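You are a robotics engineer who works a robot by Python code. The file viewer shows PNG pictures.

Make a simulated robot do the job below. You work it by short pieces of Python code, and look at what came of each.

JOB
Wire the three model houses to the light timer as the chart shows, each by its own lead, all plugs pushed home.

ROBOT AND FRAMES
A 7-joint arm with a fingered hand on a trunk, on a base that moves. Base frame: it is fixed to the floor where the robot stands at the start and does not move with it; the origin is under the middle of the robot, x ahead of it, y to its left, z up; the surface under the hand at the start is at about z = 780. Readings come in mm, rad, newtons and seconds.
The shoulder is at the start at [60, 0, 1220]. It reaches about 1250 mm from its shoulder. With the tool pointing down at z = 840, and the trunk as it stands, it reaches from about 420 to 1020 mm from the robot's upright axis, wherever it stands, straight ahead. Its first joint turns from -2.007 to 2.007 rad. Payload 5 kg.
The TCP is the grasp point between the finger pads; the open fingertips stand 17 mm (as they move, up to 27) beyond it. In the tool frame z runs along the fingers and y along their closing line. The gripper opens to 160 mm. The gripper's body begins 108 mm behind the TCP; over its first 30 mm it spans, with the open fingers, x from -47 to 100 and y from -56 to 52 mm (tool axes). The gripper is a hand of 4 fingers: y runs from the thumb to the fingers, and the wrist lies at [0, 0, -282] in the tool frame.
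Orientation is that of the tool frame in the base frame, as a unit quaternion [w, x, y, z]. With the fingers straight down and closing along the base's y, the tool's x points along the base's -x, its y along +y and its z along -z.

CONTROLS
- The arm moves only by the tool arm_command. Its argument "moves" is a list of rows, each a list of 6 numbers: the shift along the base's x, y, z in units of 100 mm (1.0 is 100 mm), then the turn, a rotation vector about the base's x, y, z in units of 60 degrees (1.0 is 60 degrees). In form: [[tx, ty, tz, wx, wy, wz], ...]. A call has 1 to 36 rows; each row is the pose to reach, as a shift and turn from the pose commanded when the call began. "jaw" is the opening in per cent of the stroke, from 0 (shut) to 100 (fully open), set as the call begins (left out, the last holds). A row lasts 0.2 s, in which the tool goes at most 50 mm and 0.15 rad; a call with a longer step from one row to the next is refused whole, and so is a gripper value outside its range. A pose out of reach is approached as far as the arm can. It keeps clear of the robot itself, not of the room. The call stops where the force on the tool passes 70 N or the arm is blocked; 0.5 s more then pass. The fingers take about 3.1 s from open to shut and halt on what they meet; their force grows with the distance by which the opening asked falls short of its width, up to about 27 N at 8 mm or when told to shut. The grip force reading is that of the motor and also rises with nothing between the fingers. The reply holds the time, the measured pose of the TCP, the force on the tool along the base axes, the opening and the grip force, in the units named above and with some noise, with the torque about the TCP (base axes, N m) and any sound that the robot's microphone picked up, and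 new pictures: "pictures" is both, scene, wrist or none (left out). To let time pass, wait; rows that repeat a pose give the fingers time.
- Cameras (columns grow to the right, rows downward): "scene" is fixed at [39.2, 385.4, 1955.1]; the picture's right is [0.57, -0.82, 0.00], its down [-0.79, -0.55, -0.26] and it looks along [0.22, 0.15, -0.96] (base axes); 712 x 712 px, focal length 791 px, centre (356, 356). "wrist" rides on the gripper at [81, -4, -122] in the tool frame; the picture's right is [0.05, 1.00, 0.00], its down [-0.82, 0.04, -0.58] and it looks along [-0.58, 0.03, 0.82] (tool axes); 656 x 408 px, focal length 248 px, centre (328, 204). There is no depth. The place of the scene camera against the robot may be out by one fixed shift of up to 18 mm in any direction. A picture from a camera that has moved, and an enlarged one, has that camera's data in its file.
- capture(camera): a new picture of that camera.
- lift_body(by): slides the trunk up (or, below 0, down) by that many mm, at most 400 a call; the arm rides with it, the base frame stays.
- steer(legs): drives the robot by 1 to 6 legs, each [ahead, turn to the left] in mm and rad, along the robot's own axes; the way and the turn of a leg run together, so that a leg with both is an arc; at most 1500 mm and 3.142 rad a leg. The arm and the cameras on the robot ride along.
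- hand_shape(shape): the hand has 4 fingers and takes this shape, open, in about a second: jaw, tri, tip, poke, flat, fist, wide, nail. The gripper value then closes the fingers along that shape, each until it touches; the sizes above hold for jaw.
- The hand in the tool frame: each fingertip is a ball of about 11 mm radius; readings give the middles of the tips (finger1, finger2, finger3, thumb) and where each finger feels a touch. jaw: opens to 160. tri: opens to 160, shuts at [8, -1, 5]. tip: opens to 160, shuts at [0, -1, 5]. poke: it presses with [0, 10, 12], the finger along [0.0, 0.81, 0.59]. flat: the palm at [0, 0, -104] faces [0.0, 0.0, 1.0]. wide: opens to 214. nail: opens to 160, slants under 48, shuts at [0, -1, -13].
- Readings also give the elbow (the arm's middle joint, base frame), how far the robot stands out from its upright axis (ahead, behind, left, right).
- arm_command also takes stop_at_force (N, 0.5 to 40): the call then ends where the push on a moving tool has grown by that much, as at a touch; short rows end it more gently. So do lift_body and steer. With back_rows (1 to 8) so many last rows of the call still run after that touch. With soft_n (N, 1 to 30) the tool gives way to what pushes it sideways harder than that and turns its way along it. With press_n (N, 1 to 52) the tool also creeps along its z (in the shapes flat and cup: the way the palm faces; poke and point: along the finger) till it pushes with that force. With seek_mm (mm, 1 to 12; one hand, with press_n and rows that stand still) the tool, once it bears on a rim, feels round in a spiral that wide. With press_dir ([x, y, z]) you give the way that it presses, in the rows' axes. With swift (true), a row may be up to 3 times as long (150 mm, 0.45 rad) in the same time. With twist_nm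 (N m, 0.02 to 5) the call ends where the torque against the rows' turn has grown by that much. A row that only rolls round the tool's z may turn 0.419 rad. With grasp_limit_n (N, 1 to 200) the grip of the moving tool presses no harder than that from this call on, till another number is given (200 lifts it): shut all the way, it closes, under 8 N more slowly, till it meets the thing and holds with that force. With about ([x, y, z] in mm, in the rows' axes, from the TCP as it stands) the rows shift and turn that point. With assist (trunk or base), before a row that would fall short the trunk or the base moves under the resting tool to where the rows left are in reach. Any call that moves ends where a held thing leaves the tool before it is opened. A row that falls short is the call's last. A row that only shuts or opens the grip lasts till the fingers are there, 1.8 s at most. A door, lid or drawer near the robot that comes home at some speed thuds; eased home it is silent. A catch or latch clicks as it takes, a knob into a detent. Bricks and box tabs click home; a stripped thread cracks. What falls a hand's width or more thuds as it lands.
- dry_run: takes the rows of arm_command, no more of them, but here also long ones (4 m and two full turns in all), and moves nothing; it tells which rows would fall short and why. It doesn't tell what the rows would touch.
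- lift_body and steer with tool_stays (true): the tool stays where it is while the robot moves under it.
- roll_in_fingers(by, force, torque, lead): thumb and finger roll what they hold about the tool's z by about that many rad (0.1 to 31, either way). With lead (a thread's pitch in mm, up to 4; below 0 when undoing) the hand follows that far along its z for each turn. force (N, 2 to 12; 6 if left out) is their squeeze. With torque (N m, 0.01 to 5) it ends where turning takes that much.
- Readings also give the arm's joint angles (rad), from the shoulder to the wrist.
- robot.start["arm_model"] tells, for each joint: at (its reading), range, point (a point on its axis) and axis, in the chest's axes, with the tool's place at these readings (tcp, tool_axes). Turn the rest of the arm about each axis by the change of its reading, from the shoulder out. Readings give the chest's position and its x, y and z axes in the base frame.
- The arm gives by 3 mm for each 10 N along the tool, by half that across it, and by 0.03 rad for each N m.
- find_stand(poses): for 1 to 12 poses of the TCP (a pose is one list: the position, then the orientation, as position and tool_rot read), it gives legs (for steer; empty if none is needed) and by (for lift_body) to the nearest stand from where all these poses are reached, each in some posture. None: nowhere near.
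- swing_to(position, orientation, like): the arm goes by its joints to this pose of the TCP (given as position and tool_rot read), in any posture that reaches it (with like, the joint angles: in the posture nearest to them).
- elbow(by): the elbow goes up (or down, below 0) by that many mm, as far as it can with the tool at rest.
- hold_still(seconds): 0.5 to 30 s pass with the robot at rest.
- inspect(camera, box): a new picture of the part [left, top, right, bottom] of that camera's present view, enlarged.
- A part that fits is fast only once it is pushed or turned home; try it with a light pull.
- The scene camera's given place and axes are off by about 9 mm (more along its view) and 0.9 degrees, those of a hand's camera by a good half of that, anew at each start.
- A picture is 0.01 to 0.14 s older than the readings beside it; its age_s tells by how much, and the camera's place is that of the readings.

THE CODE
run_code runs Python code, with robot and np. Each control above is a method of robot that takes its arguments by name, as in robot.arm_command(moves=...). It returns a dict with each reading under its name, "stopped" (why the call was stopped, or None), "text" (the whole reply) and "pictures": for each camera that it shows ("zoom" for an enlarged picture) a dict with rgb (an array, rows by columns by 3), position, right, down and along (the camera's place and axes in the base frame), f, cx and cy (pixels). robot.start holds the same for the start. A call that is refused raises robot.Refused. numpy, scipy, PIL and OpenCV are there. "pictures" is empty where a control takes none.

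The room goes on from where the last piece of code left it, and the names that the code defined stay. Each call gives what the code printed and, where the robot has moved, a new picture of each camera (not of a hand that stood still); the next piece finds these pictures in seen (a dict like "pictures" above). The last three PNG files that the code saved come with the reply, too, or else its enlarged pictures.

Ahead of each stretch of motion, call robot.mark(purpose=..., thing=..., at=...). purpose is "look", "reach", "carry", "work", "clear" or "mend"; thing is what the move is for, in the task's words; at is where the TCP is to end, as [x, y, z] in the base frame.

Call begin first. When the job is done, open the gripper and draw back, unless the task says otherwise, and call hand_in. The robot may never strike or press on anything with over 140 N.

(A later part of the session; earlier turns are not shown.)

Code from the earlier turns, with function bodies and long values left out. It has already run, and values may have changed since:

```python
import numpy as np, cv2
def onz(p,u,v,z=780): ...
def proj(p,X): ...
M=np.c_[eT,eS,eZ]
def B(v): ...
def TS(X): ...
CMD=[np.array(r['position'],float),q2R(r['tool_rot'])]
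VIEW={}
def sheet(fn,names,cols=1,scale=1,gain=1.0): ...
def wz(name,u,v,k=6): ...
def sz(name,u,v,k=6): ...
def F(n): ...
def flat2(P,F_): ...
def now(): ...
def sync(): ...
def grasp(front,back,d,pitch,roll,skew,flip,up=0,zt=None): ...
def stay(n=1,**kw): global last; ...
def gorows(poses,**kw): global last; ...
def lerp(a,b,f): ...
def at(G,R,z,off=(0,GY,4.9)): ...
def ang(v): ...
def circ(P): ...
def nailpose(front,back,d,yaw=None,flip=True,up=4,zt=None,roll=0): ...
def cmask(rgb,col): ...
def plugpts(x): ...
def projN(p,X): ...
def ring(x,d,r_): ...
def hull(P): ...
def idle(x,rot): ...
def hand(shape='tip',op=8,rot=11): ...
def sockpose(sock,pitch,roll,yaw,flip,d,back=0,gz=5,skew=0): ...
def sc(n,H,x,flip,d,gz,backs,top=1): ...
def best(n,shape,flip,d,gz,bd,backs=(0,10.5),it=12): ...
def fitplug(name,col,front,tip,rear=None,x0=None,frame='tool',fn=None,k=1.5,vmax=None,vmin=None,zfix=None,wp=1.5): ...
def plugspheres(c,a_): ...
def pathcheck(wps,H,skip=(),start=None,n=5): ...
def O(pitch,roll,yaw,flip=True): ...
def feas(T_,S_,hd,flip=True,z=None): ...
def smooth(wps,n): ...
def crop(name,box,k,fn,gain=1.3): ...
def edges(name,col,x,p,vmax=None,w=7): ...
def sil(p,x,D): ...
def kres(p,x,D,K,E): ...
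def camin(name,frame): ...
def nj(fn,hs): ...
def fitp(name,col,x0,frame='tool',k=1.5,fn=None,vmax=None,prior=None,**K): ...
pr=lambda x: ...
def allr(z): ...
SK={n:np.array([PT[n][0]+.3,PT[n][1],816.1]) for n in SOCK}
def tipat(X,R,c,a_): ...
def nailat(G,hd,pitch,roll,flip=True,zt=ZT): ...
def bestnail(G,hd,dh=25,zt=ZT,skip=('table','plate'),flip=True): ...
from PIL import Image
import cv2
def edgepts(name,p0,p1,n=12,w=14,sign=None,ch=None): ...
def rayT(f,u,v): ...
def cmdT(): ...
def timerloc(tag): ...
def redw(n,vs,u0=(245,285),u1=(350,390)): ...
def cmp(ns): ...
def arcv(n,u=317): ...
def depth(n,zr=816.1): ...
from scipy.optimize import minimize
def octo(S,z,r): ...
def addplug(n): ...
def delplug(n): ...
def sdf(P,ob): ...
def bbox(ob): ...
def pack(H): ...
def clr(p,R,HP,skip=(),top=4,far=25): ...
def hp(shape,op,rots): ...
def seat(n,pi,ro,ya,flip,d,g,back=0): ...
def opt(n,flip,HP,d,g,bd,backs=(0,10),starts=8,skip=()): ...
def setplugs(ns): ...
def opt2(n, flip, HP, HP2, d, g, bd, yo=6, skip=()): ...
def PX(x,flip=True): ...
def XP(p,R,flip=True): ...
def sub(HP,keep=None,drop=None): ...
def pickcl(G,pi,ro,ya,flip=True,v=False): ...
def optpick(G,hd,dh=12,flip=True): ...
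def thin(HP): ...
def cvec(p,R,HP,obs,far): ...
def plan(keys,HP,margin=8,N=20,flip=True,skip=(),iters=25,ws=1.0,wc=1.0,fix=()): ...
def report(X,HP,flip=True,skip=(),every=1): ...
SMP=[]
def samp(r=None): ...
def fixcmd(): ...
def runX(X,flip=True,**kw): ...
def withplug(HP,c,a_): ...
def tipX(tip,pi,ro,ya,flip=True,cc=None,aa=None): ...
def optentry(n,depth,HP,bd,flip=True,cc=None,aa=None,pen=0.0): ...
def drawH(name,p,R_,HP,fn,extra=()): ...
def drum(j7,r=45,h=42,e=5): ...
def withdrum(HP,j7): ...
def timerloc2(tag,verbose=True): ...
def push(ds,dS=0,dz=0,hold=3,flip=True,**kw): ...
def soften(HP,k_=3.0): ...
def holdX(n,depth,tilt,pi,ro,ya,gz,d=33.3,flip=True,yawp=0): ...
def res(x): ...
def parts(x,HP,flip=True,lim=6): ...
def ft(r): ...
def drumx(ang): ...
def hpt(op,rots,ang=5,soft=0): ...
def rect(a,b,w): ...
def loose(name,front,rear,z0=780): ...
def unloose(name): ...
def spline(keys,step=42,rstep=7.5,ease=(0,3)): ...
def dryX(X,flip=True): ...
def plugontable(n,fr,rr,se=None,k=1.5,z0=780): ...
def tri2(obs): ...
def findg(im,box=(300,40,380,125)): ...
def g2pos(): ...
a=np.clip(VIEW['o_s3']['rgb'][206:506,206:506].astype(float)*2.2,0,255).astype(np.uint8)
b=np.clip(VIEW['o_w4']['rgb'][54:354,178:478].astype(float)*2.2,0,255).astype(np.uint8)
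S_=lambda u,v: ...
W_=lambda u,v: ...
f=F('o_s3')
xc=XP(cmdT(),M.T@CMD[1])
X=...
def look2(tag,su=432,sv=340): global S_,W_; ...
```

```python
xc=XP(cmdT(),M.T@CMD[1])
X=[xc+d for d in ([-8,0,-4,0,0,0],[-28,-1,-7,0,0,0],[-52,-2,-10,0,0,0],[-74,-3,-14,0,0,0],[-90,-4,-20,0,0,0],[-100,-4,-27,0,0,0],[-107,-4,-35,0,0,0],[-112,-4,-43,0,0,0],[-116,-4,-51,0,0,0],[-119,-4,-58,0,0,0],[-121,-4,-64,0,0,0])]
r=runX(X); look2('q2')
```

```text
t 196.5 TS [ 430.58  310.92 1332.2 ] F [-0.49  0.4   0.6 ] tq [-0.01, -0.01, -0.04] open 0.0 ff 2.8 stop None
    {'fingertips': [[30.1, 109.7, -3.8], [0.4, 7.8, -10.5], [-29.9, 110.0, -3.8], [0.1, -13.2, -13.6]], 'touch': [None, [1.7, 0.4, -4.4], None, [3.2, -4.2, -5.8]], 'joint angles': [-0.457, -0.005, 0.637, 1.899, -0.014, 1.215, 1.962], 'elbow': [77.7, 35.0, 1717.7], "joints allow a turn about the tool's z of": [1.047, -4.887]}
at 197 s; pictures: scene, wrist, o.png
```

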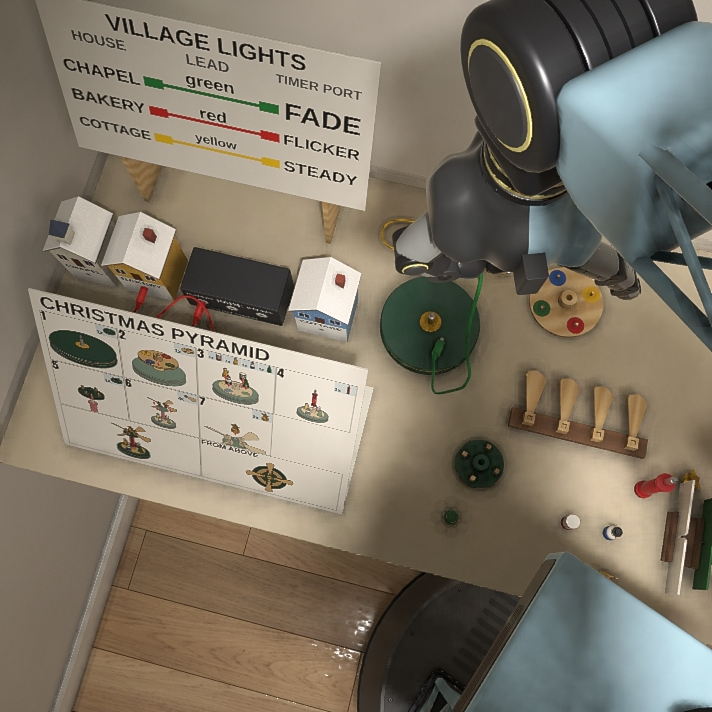

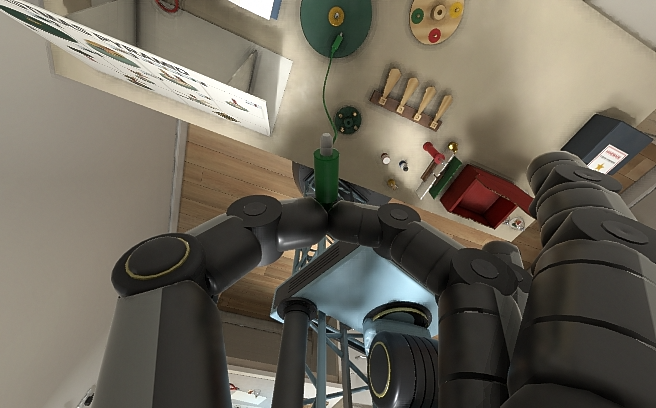

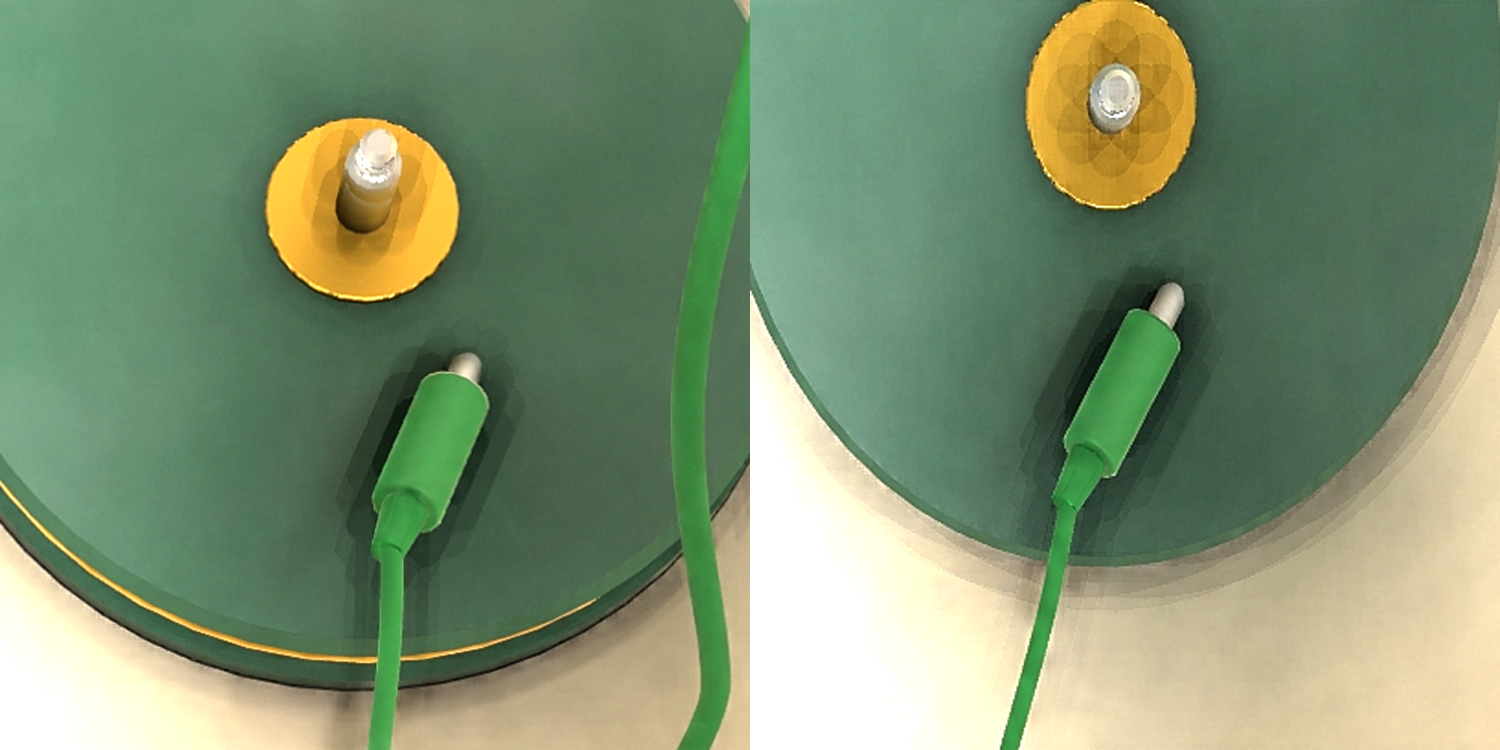

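```python
print('tip',tri2([S_(467,360),W_(1172,290)])); print('front',tri2([S_(455,398),W_(1155,330)])); print('rear',tri2([S_(406,505),W_(1088,455)])); print('sl',tri2([S_(389,547),W_(1066,501)]))
print('washer',tri2([S_(363,210),W_(1112,103)]))
r=robot.hold_still(seconds=1.0); look2('q3')
```

```text
tip (array([528.19, 319.23, 805.35]), [1.0, 1.0])
front (array([521.02, 319.73, 806.43]), [0.9, 0.9])
rear (array([497.21, 323.99, 820.41]), [1.1, 1.1])
sl (array([488.62, 325.14, 824.17]), [1.0, 1.0])
washer (array([550.48, 341.51, 802.18]), [1.0, 1.0])
at 198 s; pictures: scene, wrist, o.png
```

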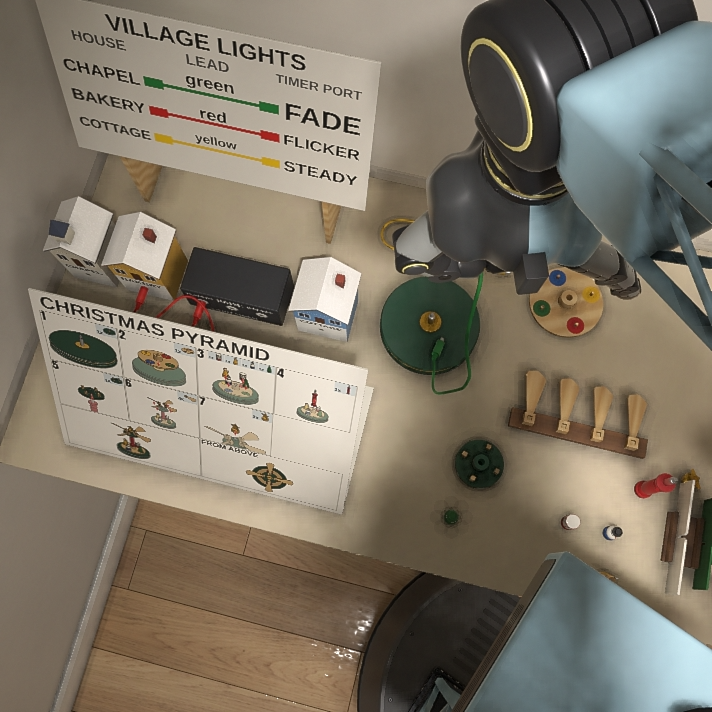

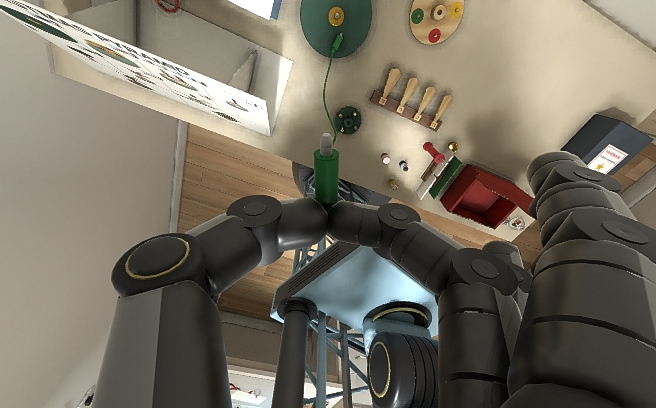

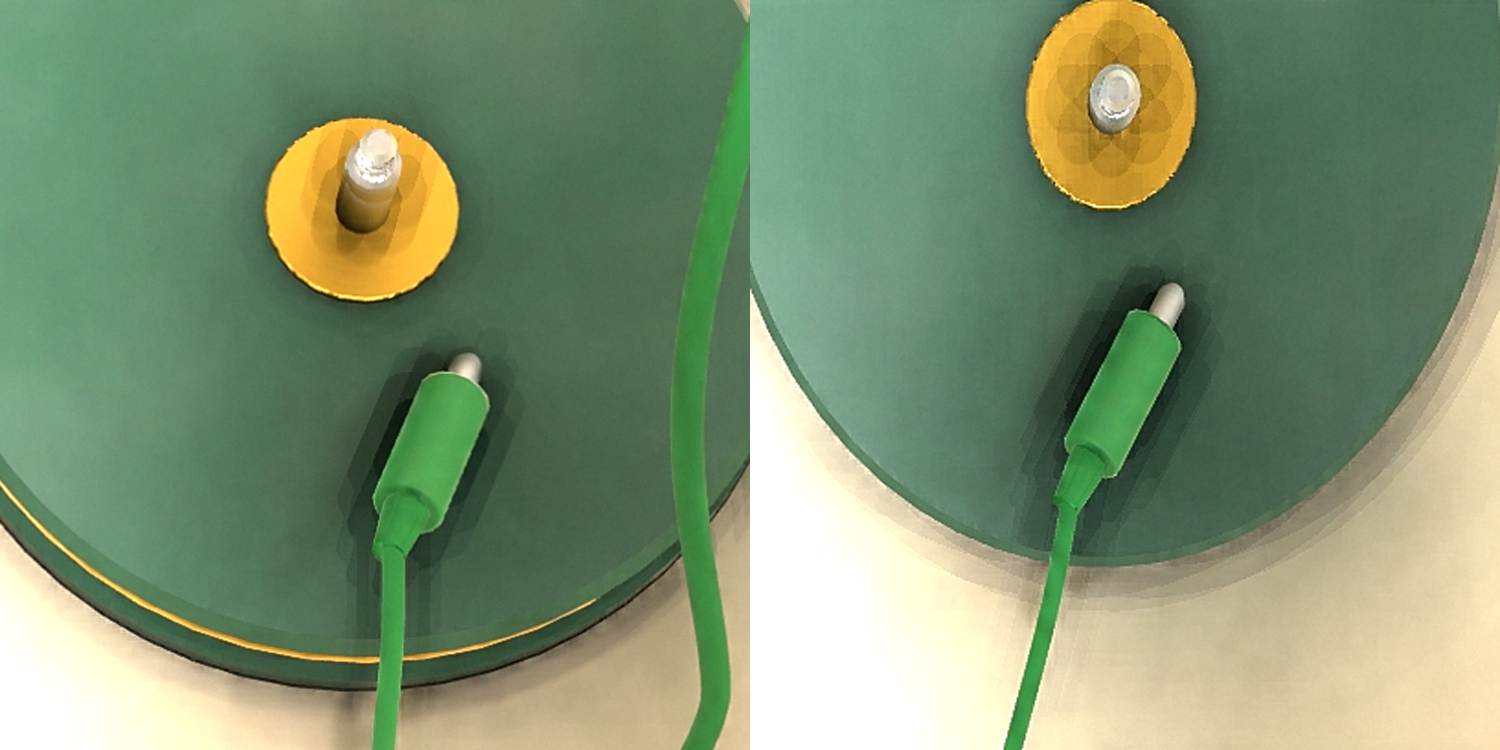

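```python
xc=XP(cmdT(),M.T@CMD[1])
X=[xc+[-d,0,-0.1*d,0,0,-0.1*d] for d in (8,20,32,42,48,50,50,50)]
r=runX(X); look2('q4')
```

```text
t 199.4 TS [ 380.03  309.86 1325.  ] F [-0.99 -0.91  0.5 ] tq [-0.02, -0.0, -0.01] open 0.0 ff 3.3 stop None
    {'mean force': [-0.01, 0.14, -0.42], 'fingertips': [[30.1, 109.7, -3.8], [0.4, 7.8, -10.5], [-29.9, 110.0, -3.8], [0.1, -13.2, -13.6]], 'touch': [None, [1.5, 0.3, -4.5], None, [2.5, -3.9, -6.5]], 'joint angles': [-0.473, -0.091, 0.653, 1.984, 0.04, 1.204, 2.056], 'elbow': [40.4, 14.7, 1720.0], "joints allow a turn about the tool's z of": [0.873, -5.061]}
at 199 s; pictures: scene, wrist, o.png
```

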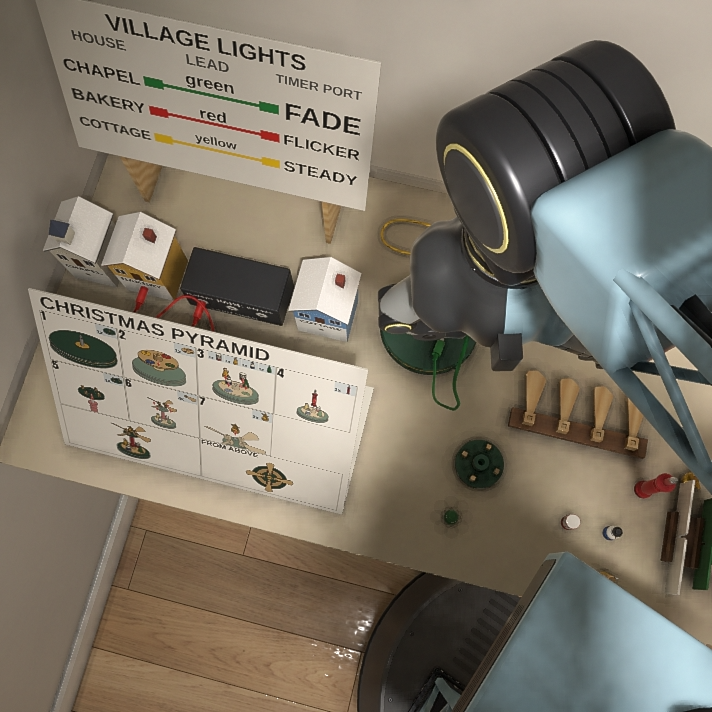

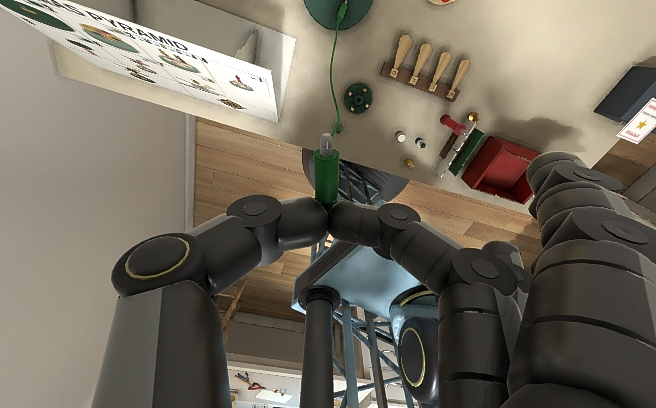

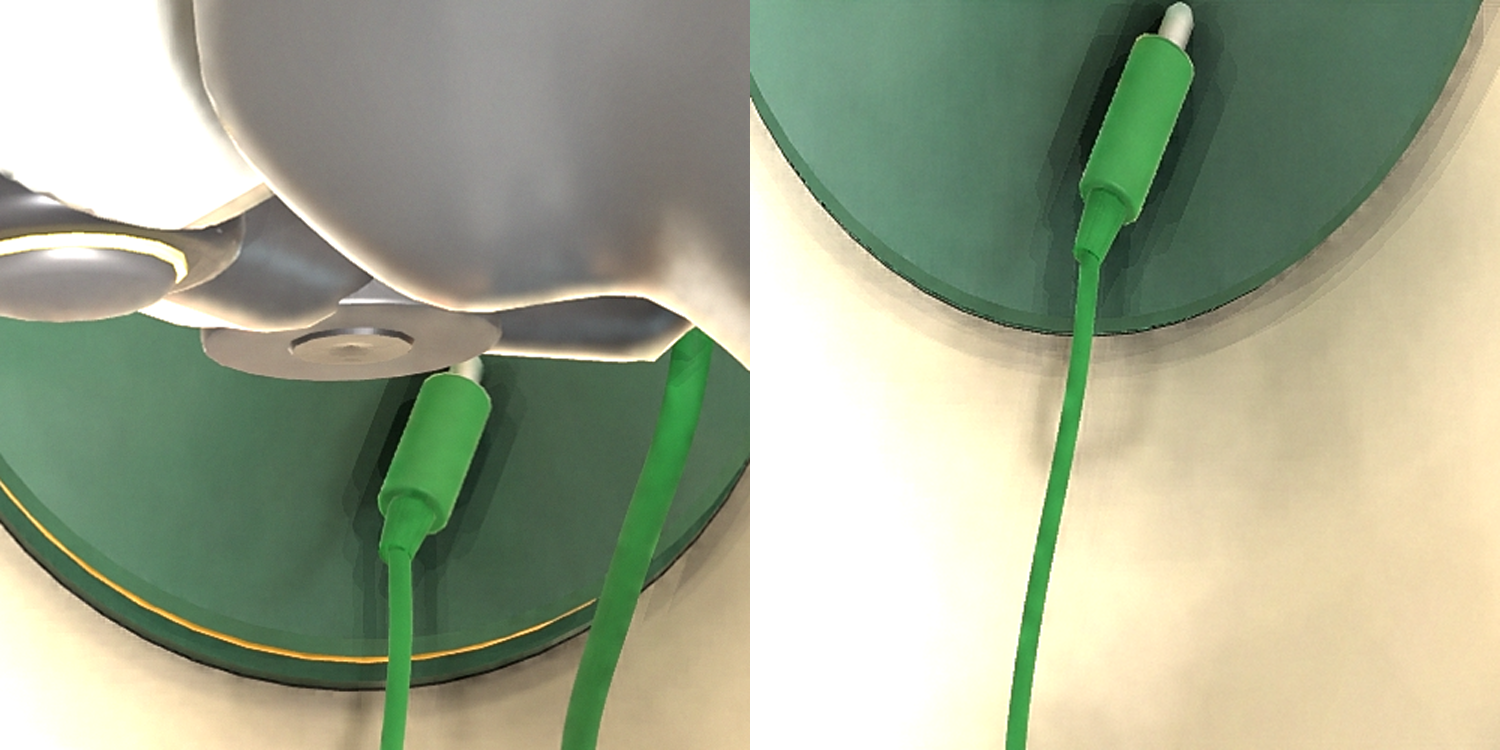

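```python
samp(); fixcmd()
xc=XP(cmdT(),M.T@CMD[1])
wz('q5',329,171,4.6); sheet('o.png',['q5'],scale=1.5,gain=1.1)
HPh=withplug(withdrum(hp('nail',0,(8,12)),2.45),np.array([34.8,-2.5,-5]),np.array([1,0,-0.06]))
xm=np.array([444,634,868,-7,-3,-7.])
Xc=plan([[455,440,1035,-2,-3,0],[466,520,985,-5,-6,-3],[464,600,945,-8,-8,-6],[455,635,905,-10,-6,-8],xm],HPh,margin=10,N=12)
report(Xc,HPh)
Xp=spline([xc,[385,312,1270,2,0,14],[388,330,1205,1,0,10],[400,365,1140,0,0,6],[432,395,1080,-1,-2,3],Xc[0],Xc[1]],step=24,ease=(2,0))[:-1]
report(Xp,HPh,every=3)
```

```text
n 8 last [-0.9 -0.3 -1.4 -0.4  0.1  0. ] [-1.1 -1.1 -3.  -0.3  0.3 -0. ] mean [-0.36  0.22 -0.93 -0.02  0.05  0.03]
cmd [ 380.79  311.18 1327.07    1.94   -0.     15.03]
0 [455.0, 440.0, 1035.0, -2.0, -3.0, 0.0] [(46.34, 'f3', 'placard')] mid 36.32
1 [455.1, 456.4, 1021.1, -3.1, -3.2, -0.9] [(28.09, 'f3', 'placard')] mid 21.32
2 [455.1, 472.7, 1007.2, -4.2, -3.4, -1.9] [(17.04, 'f3', 'placard'), (85.19, 'th', 'rib1')] mid 16.16
3 [455.1, 489.1, 993.2, -5.2, -3.6, -2.8] [(16.38, 'f3', 'placard'), (81.0, 'f2', 'rib1')] mid 16.98
4 [455.0, 505.4, 979.3, -6.1, -3.8, -3.6] [(17.76, 'f3', 'placard'), (76.75, 'f2', 'rib1')] mid 18.38
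5 [454.7, 521.6, 965.3, -7.0, -3.9, -4.5] [(19.76, 'f3', 'placard'), (60.29, 'f3', 'rib1')] mid 20.86
6 [454.2, 537.8, 951.2, -7.7, -4.0, -5.2] [(22.18, 'f3', 'placard'), (46.03, 'f3', 'rib1')] mid 23.36
7 [453.5, 554.0, 937.2, -8.3, -4.0, -5.9] [(24.2, 'palm', 'placard'), (33.75, 'f3', 'rib1')] mid 21.86
8 [452.4, 570.1, 923.2, -8.6, -4.0, -6.4] [(19.09, 'blk', 'placard'), (20.42, 'f3', 'rib1')] mid 13.74
9 [451.1, 586.1, 909.1, -8.7, -3.9, -6.8] [(9.41, 'f1', 'cotroof'), (10.34, 'blk', 'placard')] mid 9.18
10 [449.4, 602.1, 895.2, -8.6, -3.7, -7.0] [(9.8, 'blk', 'placard'), (9.86, 'f1', 'cotroof')] mid 9.05
11 [447.1, 618.1, 881.4, -8.0, -3.4, -7.0] [(8.55, 'blk', 'placard'), (12.1, 'f1', 'cotroof')] mid 7.34
12 [444.0, 634.0, 868.0, -7.0, -3.0, -7.0] [(8.22, 'blk', 'placard'), (15.33, 'f1', 'cotroof')] mid 7.34
0 [381.4, 310.9, 1319.5, 2.0, -0.0, 15.0] [(25, '', '')] mid 25
3 [385.5, 313.5, 1259.1, 1.9, -0.0, 13.5] [(25, '', '')] mid 25
6 [388.8, 335.0, 1194.6, 0.8, 0.1, 9.3] [(25, '', '')] mid 25
9 [401.6, 367.0, 1135.8, -0.1, -0.1, 5.8] [(25, '', '')] mid 25
12 [431.4, 394.3, 1080.9, -1.0, -2.0, 3.1] [(25, '', '')] mid 25
15 [454.9, 439.0, 1035.8, -1.9, -3.0, 0.1] [(48.39, 'f3', 'placard')] mid 25
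at 199 s; pictures: o.png
```

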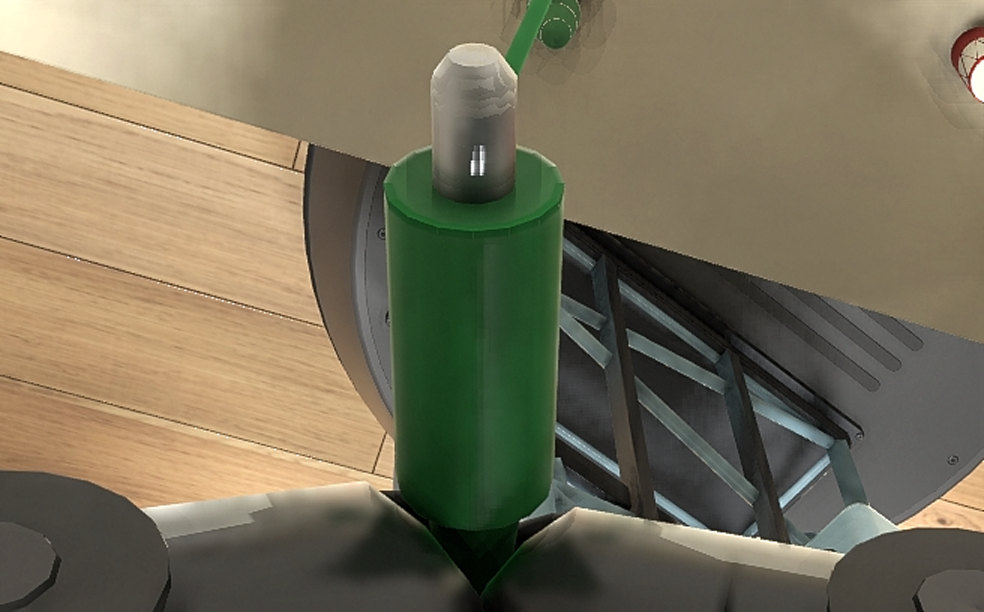

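```python
robot.mark(purpose='carry',thing='green plug to timer port FADE',at=list(B([460,636,813])))
r=runX(np.vstack([Xp,Xc[1:4]])); samp()
sz('r1',400,360,4); wz('r1w',450,120,1.6)
```

```text
t 203.6 TS [454.72 489.77 993.7 ] F [-0.1   0.57  0.1 ] tq [0.06, 0.04, -0.02] open 0.0 ff 2.8 stop None
    {'fingertips': [[30.1, 109.7, -3.8], [0.4, 8.5, -12.3], [-29.9, 110.0, -3.8], [0.2, -12.8, -13.4]], 'touch': [None, [1.9, 0.1, -5.0], None, [2.8, -5.0, -6.3]], 'joint angles': [-0.92, 0.71, 0.459, 1.752, -0.337, 0.874, 2.793], 'elbow': [261.6, 293.2, 1574.3], "joints allow a turn about the tool's z of": [0.873, -6.283]}
n 10 last [ 0.5  0.5  1.1 -0.4 -0.  -0.1] [-0.4  0.7  0.5 -0.4  0.1 -0. ] mean [ 0.01  0.12  0.16 -0.08  0.01 -0.01]
at 204 s; pictures: scene, wrist, 516_zoom.png, 517_zoom.png
```

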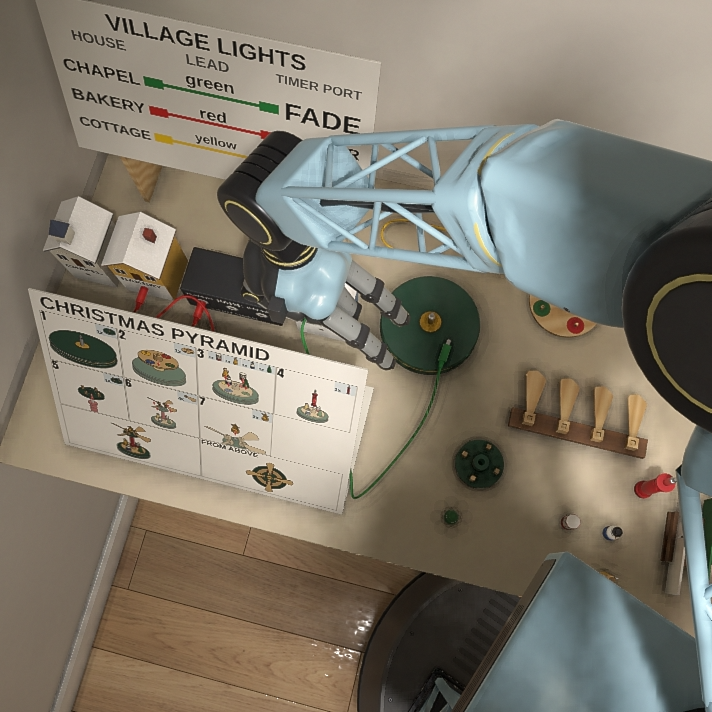

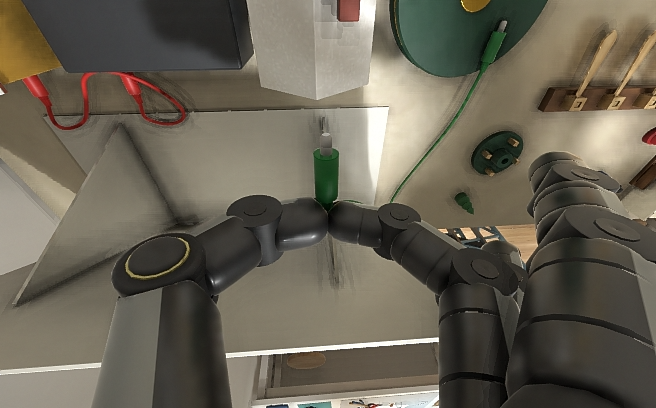

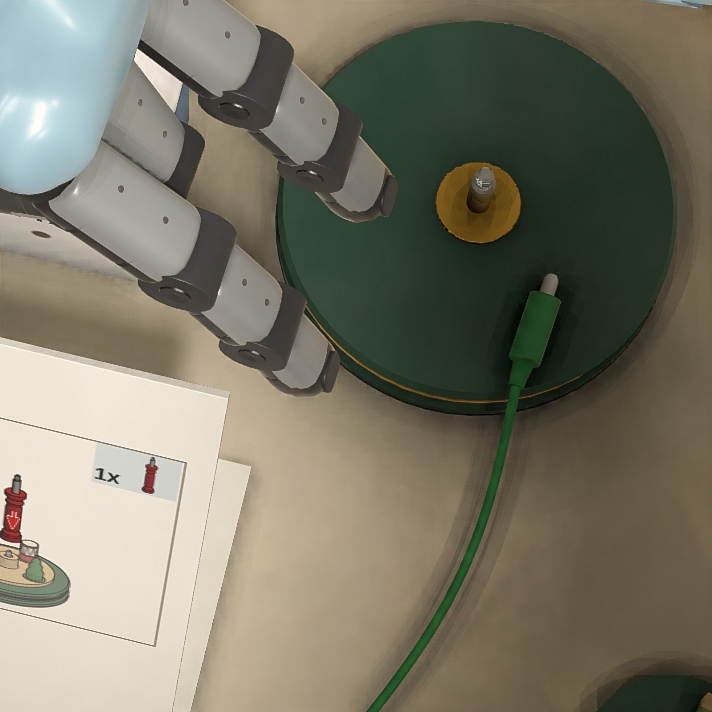

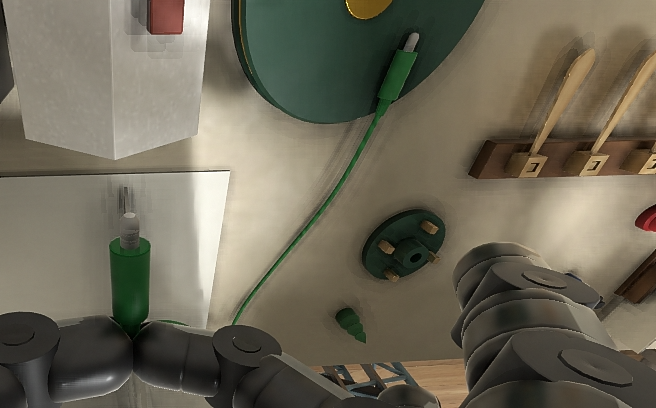

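```python
wz('r2w',120,100,3.5); sz('r2s',185,305,6)
a=np.clip(VIEW['r2w']['rgb'].astype(float)*1.5,0,255).astype(np.uint8); b=np.clip(VIEW['r2s']['rgb'][150:558].astype(float)*1.5,0,255).astype(np.uint8)
Image.fromarray(np.hstack([a,b])).save('o.png')
```

```text
at 204 s; pictures: o.png
```

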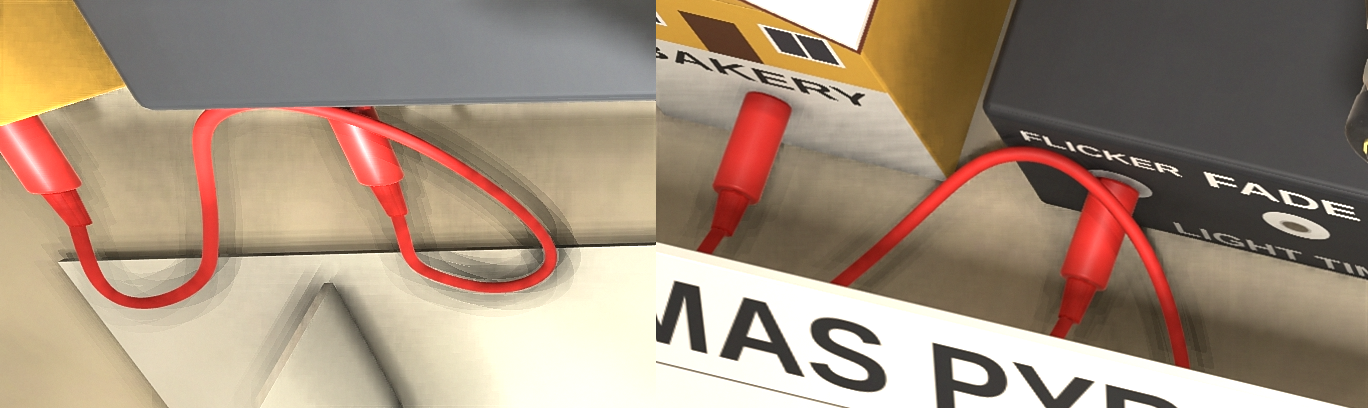

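```python
cw=np.array([(206,200),(203,140),(215,116),(260,110),(320,112),(380,126),(440,158),(490,190),(530,222),(550,252),(535,280),(490,287),(440,277),(410,255)],float)
cs=np.array([(835,283),(890,238),(950,185),(1000,158),(1040,157),(1085,178),(1125,222),(1155,275),(1175,330),(1182,366)],float)-[656,-150]
t=np.linspace(0,len(cw)-1,300); CW=np.stack([np.interp(t,np.arange(len(cw)),cw[:,j]) for j in (0,1)],1)
for u,v in cs:
    o=[tri2([('r2s',u,v),('r2w',*q)]) for q in CW[::3]]
    e=np.array([k_[1][0] for k_ in o]); z=np.array([k_[0][2] for k_ in o]); e[(z<778)|(z>870)]=99
    i=np.argmin(e); print(o[i][0].round(0),e[i])
print([TS(onz(F('r2w'),u,v,786)).round() for u,v in [(550,252),(490,287),(140,302),(207,260)]])
```

```text
[458. 746. 798.] 0.7
[467. 729. 818.] 0.0
[483. 717. 823.] 0.1
[485. 699. 848.] 0.0
[492. 694. 835.] 0.0
[490. 683. 830.] 0.0
[485. 673. 819.] 0.1
[475. 664. 813.] 0.2
[452. 644. 854.] 0.1
[457. 654. 802.] 0.1
[array([435., 654., 786.]), array([423., 679., 786.]), array([421., 800., 786.]), array([435., 769., 786.])]
at 204 s; pictures: none, as the robot has not moved
```

```python
r=runX(np.vstack([Xc[4:-1],(Xc[-2]+Xc[-1])/2,Xc[-1]])); samp()
wz('s1',329,171,4.6); sheet('o.png',['s1'],scale=1.5,gain=1.2); p=timerloc2('s1t')
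```

```text
t 206.1 TS [444.23 634.26 866.7 ] F [0.35 0.08 0.2 ] tq [0.02, 0.02, -0.03] open 0.0 ff 3.0 stop None
    {'fingertips': [[30.1, 109.7, -3.8], [0.4, 8.5, -12.3], [-29.9, 110.0, -3.8], [0.2, -12.8, -13.4]], 'touch': [None, [1.7, 0.0, -5.2], None, [2.6, -3.5, -6.0]], 'joint angles': [-1.234, 1.011, 0.215, 1.391, -0.124, 0.855, 2.779], 'elbow': [199.5, 423.2, 1448.3], "joints allow a turn about the tool's z of": [0.698, -6.283]}
n 12 last [-0.9  2.1 -0.4 -0.1 -0.1 -0.1] [ 0.2  0.3 -1.3  0.  -0.1  0.1] mean [-0.04  0.3  -0.   -0.07 -0.   -0.01]
{'L': [0.5964, 0.0001], 'R': [-0.6363, 0.0004], 'F': [-0.3702, 0.0004]} d [ 0.1   0.11 -0.16] tcp [443.23 636.2  867.48] cmd [444. 634. 868.]
at 206 s; pictures: scene, wrist, o.png
```

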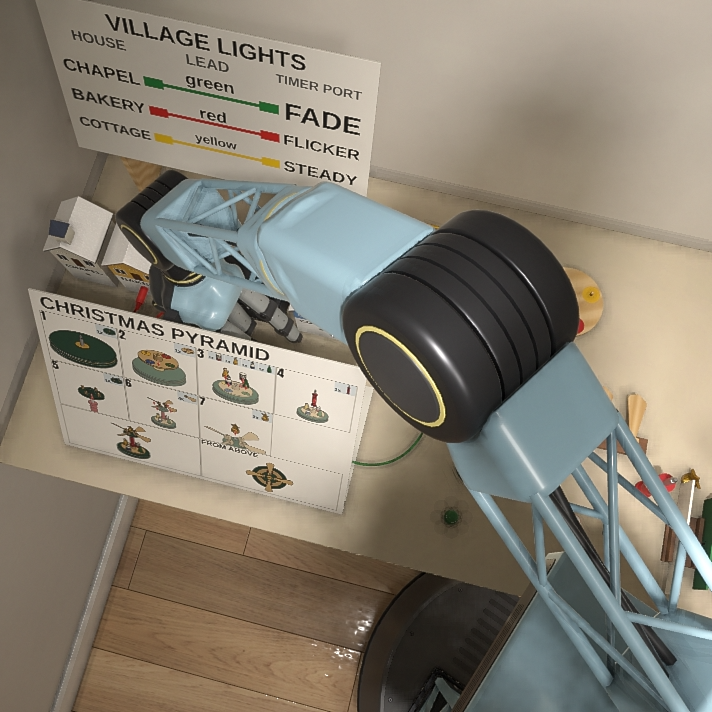

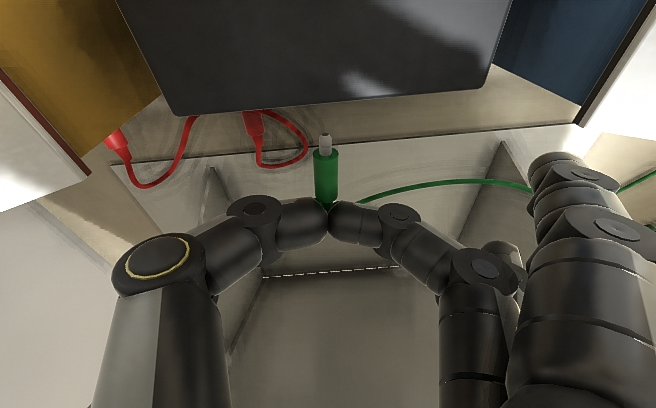

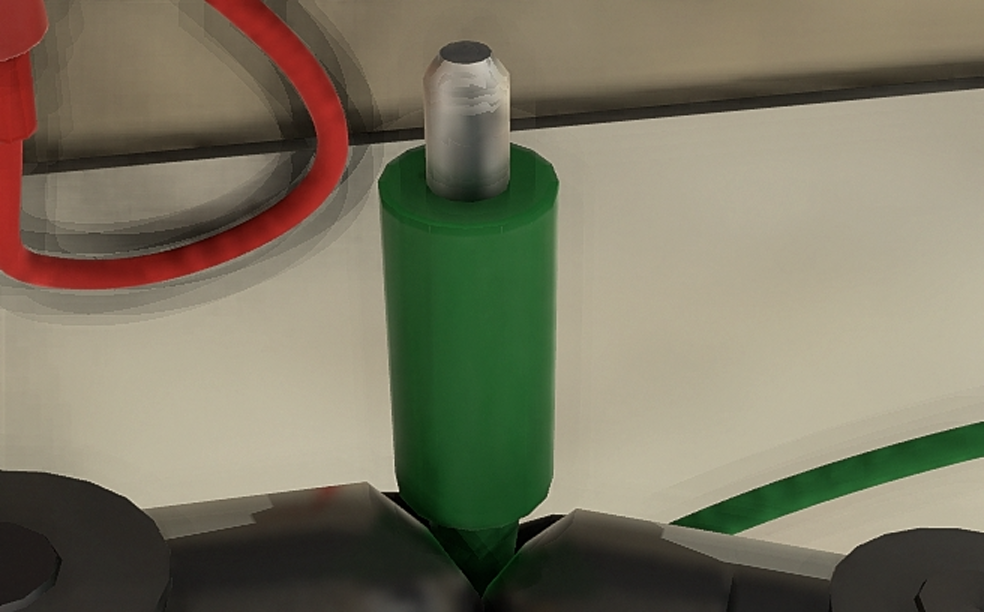

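```python
c,a_,xx=fitp('s1','green',[36,-4,-5,-0.05,-0.06],fn='o.png',base=(468,202),rim=(470,226),tip=(465,52),rear=(476,530))
for n,s_ in (('steady',587.4),('fade',633.4),('flicker',679.4)): SK[n]=np.array([495.2,s_,816.1])
setplugs(['flicker','bakery'])
fixcmd(); CMD[0]=B(0.75*p+0.25*cmdT()); SMP.clear()
HPe=soften(withdrum(hp('nail',0,(8,)),2.7),1.0); HPs2=soften(withdrum(hp('nail',1,(11,16)),2.7),1.5)
print(*optentry('fade',1,HPe,[(-8,5),(-8,10),(-12,2)],pen=0.3))
def optseat(n,HP,bd,gz=-2.5,d=33.6,flip=True,x0=None,cap=5):
    f_=lambda x:-min(cap,clr(*PX(holdX(n,9.1,0,*x,gz,d,flip),flip),HP,top=1)[0][0])+0.05*abs(x[0])+0.05*abs(x[2])
    rng=np.random.default_rng(0); lo=np.array([b[0] for b in bd],float);hi=np.array([b[1] for b in bd],float)
    X=lo+(hi-lo)*rng.random((80,3)); v=[f_(x) for x in X]
    s=minimize(f_,X[np.argmin(v)],method='Nelder-Mead',bounds=bd,options=dict(maxfev=150,xatol=.1,fatol=.05))
    x=holdX(n,9.1,0,*s.x,gz,d,flip); return x,parts(x,HP,flip)
print(*optseat('fade',HPs2,[(-6,6),(-8,10),(-10,0)]))
```

```text
s1 front [36.21, -4.7, -6.12] yaw -3.6 pitch -5.2 tip [45.15, -5.27, -6.94] d35 [1.4, -2.5, -2.9] n 122 cost 11.3 k [ 0.98 -0.78  0.01 -0.52  0.5 ] sd [0.1, 0.02, 0.24] [0.1  0.37]
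cmd [443.96 634.3  868.    -6.99  -3.07  -7.01]
[450.2 631.3 813.1  -5.6   5.9  -3.7] [-0.  0.] [(7.5, 'th', 's_flicker'), (7.57, 'f1', 'timer'), (7.69, 'f1', 'cot'), (9.92, 'th', 'p_flicker'), (12.18, 'f1', 'cotroof')]
[461.39 631.45 813.4    1.8    5.5   -7.04] [(4.79, 'th', 'p_flicker'), (4.81, 'f3', 'plate'), (4.83, 'f1', 'timer')]
at 206 s; pictures: o.png
```

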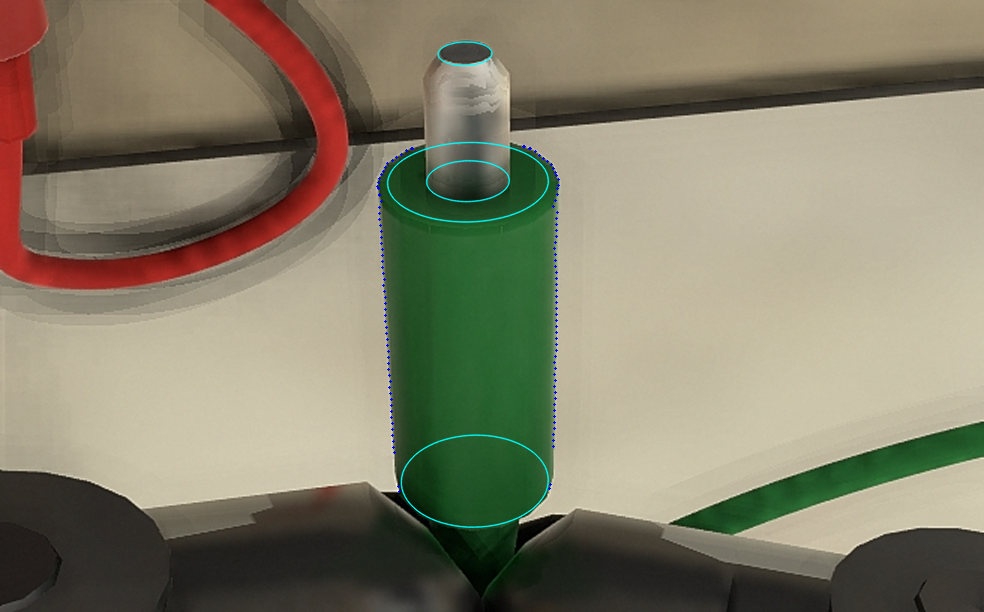

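```python
xc=XP(cmdT(),M.T@CMD[1]); HPh=withplug(withdrum(hp('nail',0,(8,11)),2.7),c,a_)
xe=tipX(SK['fade']+[-4.5,0,-0.3],-4.5,5,-4.5)
X=plan([xc,xe+[-1.5,1,25,-1,-2,-1],xe],HPh,margin=7,N=5); report(X,HPh)
r=runX(np.vstack([X[1:-1],(X[-2]+X[-1])/2,X[-1]])); samp()
p=timerloc2('s2t'); R_=now()[1]; tp_=p+R_@(c+9.15*a_); print('tip',tp_)
```

```text
0 [443.4, 635.7, 867.6, -7.0, -3.1, -7.0] [(7.91, 'blk', 'placard'), (16.18, 'f1', 'cotroof')] mid 9.62
1 [442.7, 635.0, 856.5, -6.5, -1.5, -6.5] [(9.27, 'plug', 'timer'), (11.37, 'blk', 'placard')] mid 6.87
2 [442.3, 634.2, 845.4, -6.0, 0.2, -6.0] [(6.74, 'plug', 'timer'), (13.95, 'f1', 'cotroof')] mid 6.71
3 [442.4, 633.5, 834.2, -5.5, 1.8, -5.5] [(6.69, 'plug', 'timer'), (14.05, 'f1', 'cotroof')] mid 6.33
4 [443.2, 632.8, 823.1, -5.0, 3.4, -5.0] [(5.97, 'plug', 'timer'), (14.57, 'f1', 'cotroof')] mid 5.21
5 [444.7, 632.0, 812.0, -4.5, 5.0, -4.5] [(4.45, 'plug', 'timer'), (7.3, 'th', 's_flicker')] mid 5.21
t 207.8 TS [446.11 629.91 811.3 ] F [ 0.14  0.37 -0.2 ] tq [-0.04, 0.01, 0.03] open 0.0 ff 3.2 stop None
    {'fingertips': [[30.1, 109.7, -3.8], [0.4, 8.5, -12.3], [-29.9, 110.0, -3.8], [0.2, -12.8, -13.4]], 'touch': [None, [2.1, -0.1, -4.7], None, [2.7, -3.5, -6.6]], 'joint angles': [-1.227, 1.028, 0.19, 1.517, -0.099, 0.569, 2.693], 'elbow': [203.1, 425.2, 1440.9], "joints allow a turn about the tool's z of": [1.047, -6.283]}
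n 2 last [-0.5 -2.6  1.7 -0.2 -0.2 -0.2] [ 1.4 -2.1 -0.7 -0.  -0.2 -0.2] mean [ 0.42 -2.39  0.51 -0.09 -0.21 -0.22]
{'L': [1.2566, 0.0002], 'R': [-0.8652, 0.0], 'F': [-0.5684, 0.0016]} d [ 0.42  0.85 -1.54] tcp [444.63 630.24 812.12] cmd [444.74 632.04 811.98]
tip [490.58 631.43 816.1 ]
at 208 s; pictures: scene, wrist, 536_zoom.png, 537_zoom.png, 538_zoom.png
```

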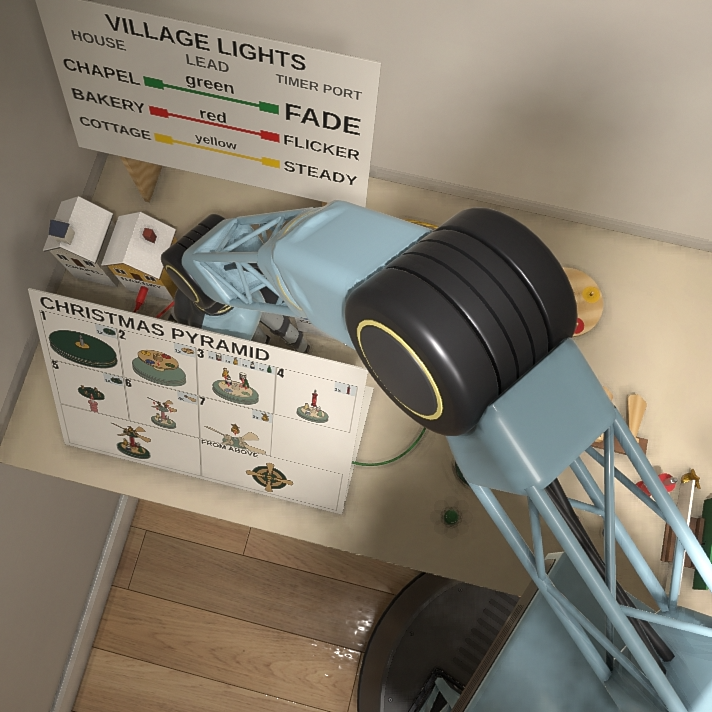

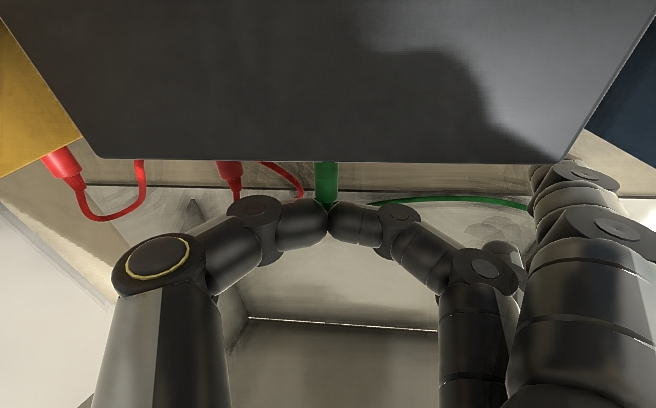

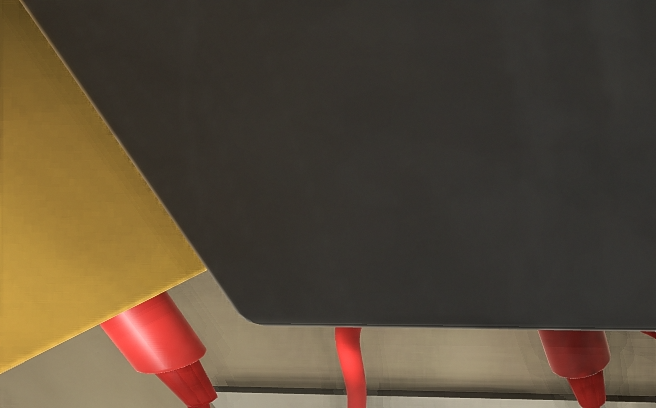

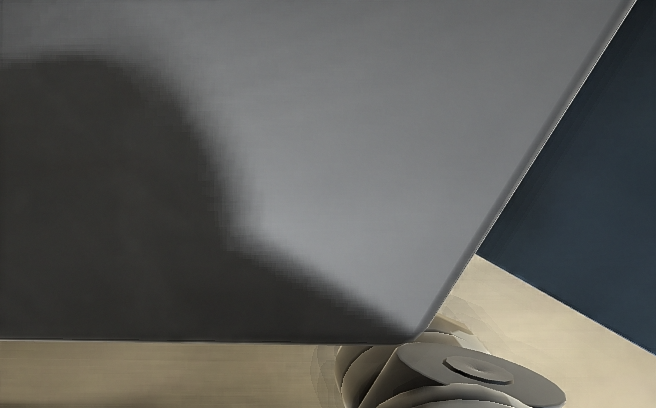

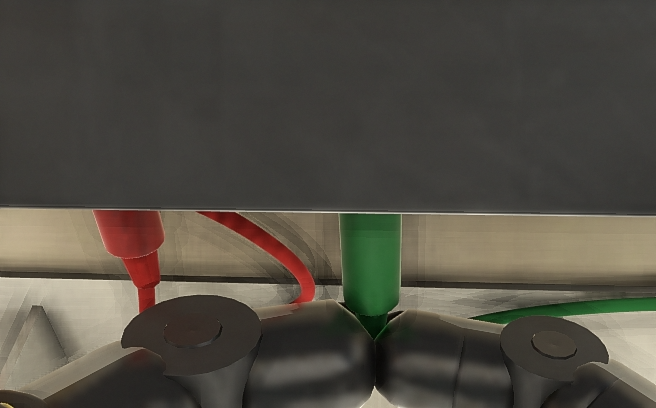

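```python
robot.mark(purpose='work',thing='green plug into timer port FADE',at=list(B([461,631.5,813])))
r=push([1.5,3],dS=1.8,dz=-0.2,hold=0)
p=timerloc2('s3t'); R_=now()[1]; tp_=p+R_@(c+9.15*a_); print('tip',tp_)
e=SK['fade']-tp_
if abs(e[1])<1.3 and abs(e[2])<1.3:
    r=push([e[0]*0.6,e[0]+0.5,e[0]+1.7,e[0]+3],dS=0.5*e[1],dz=0.5*e[2]); ft(r)
    wz('s4',329,171,4.6); cmp(['s1','s4'])
```

```text
t 208.5 TS [449.3  631.27 809.8 ] F [ 0.41 -0.05 -0.2 ] tq [-0.02, 0.01, -0.02] open 0.0 ff 2.6 stop None
    {'fingertips': [[30.1, 109.7, -3.8], [0.4, 8.5, -12.3], [-29.9, 110.0, -3.8], [0.2, -12.8, -13.4]], 'touch': [None, [2.3, -0.5, -5.2], None, [3.5, -4.0, -5.5]], 'joint angles': [-1.225, 1.031, 0.19, 1.508, -0.098, 0.576, 2.69], 'elbow': [202.7, 428.6, 1438.6], "joints allow a turn about the tool's z of": [1.047, -6.283]}
{'L': [1.2433, 0.0002], 'R': [-0.8997, 0.0003], 'F': [-0.608, 0.0005]} d [-0.15  1.4  -0.55] tcp [447.17 632.12 811.29] cmd [447.74 633.84 811.78]
tip [493.11 633.25 815.34]
t 210.2 TS [451.32 631.25 811.8 ] F [-3.04 -0.13 -1.3 ] tq [-0.05, 0.01, 0.0] open 0.0 ff 4.9 stop None
    {'mean force': [-2.59, -0.83, -0.08], 'fingertips': [[29.7, 104.0, -0.9], [0.4, 8.5, -12.3], [-29.4, 104.1, 0.6], [0.2, -12.8, -13.4]], 'touch': [None, [1.9, 0.0, -4.0], None, [3.0, -4.5, -5.5]], 'joint angles': [-1.222, 1.033, 0.19, 1.499, -0.098, 0.583, 2.686], 'elbow': [208.1, 427.4, 1436.4], "joints allow a turn about the tool's z of": [1.047, -6.283]}
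Fmean TS [-2.72  0.14 -0.08] heard None
F [-2.72  0.14 -0.08] tq [-0.05  0.01  0.  ] heard None ff 4.9 touch [None, [1.9, 0.0, -4.0], None, [3.0, -4.5, -5.5]]
at 210 s; pictures: scene, wrist, o.png
```

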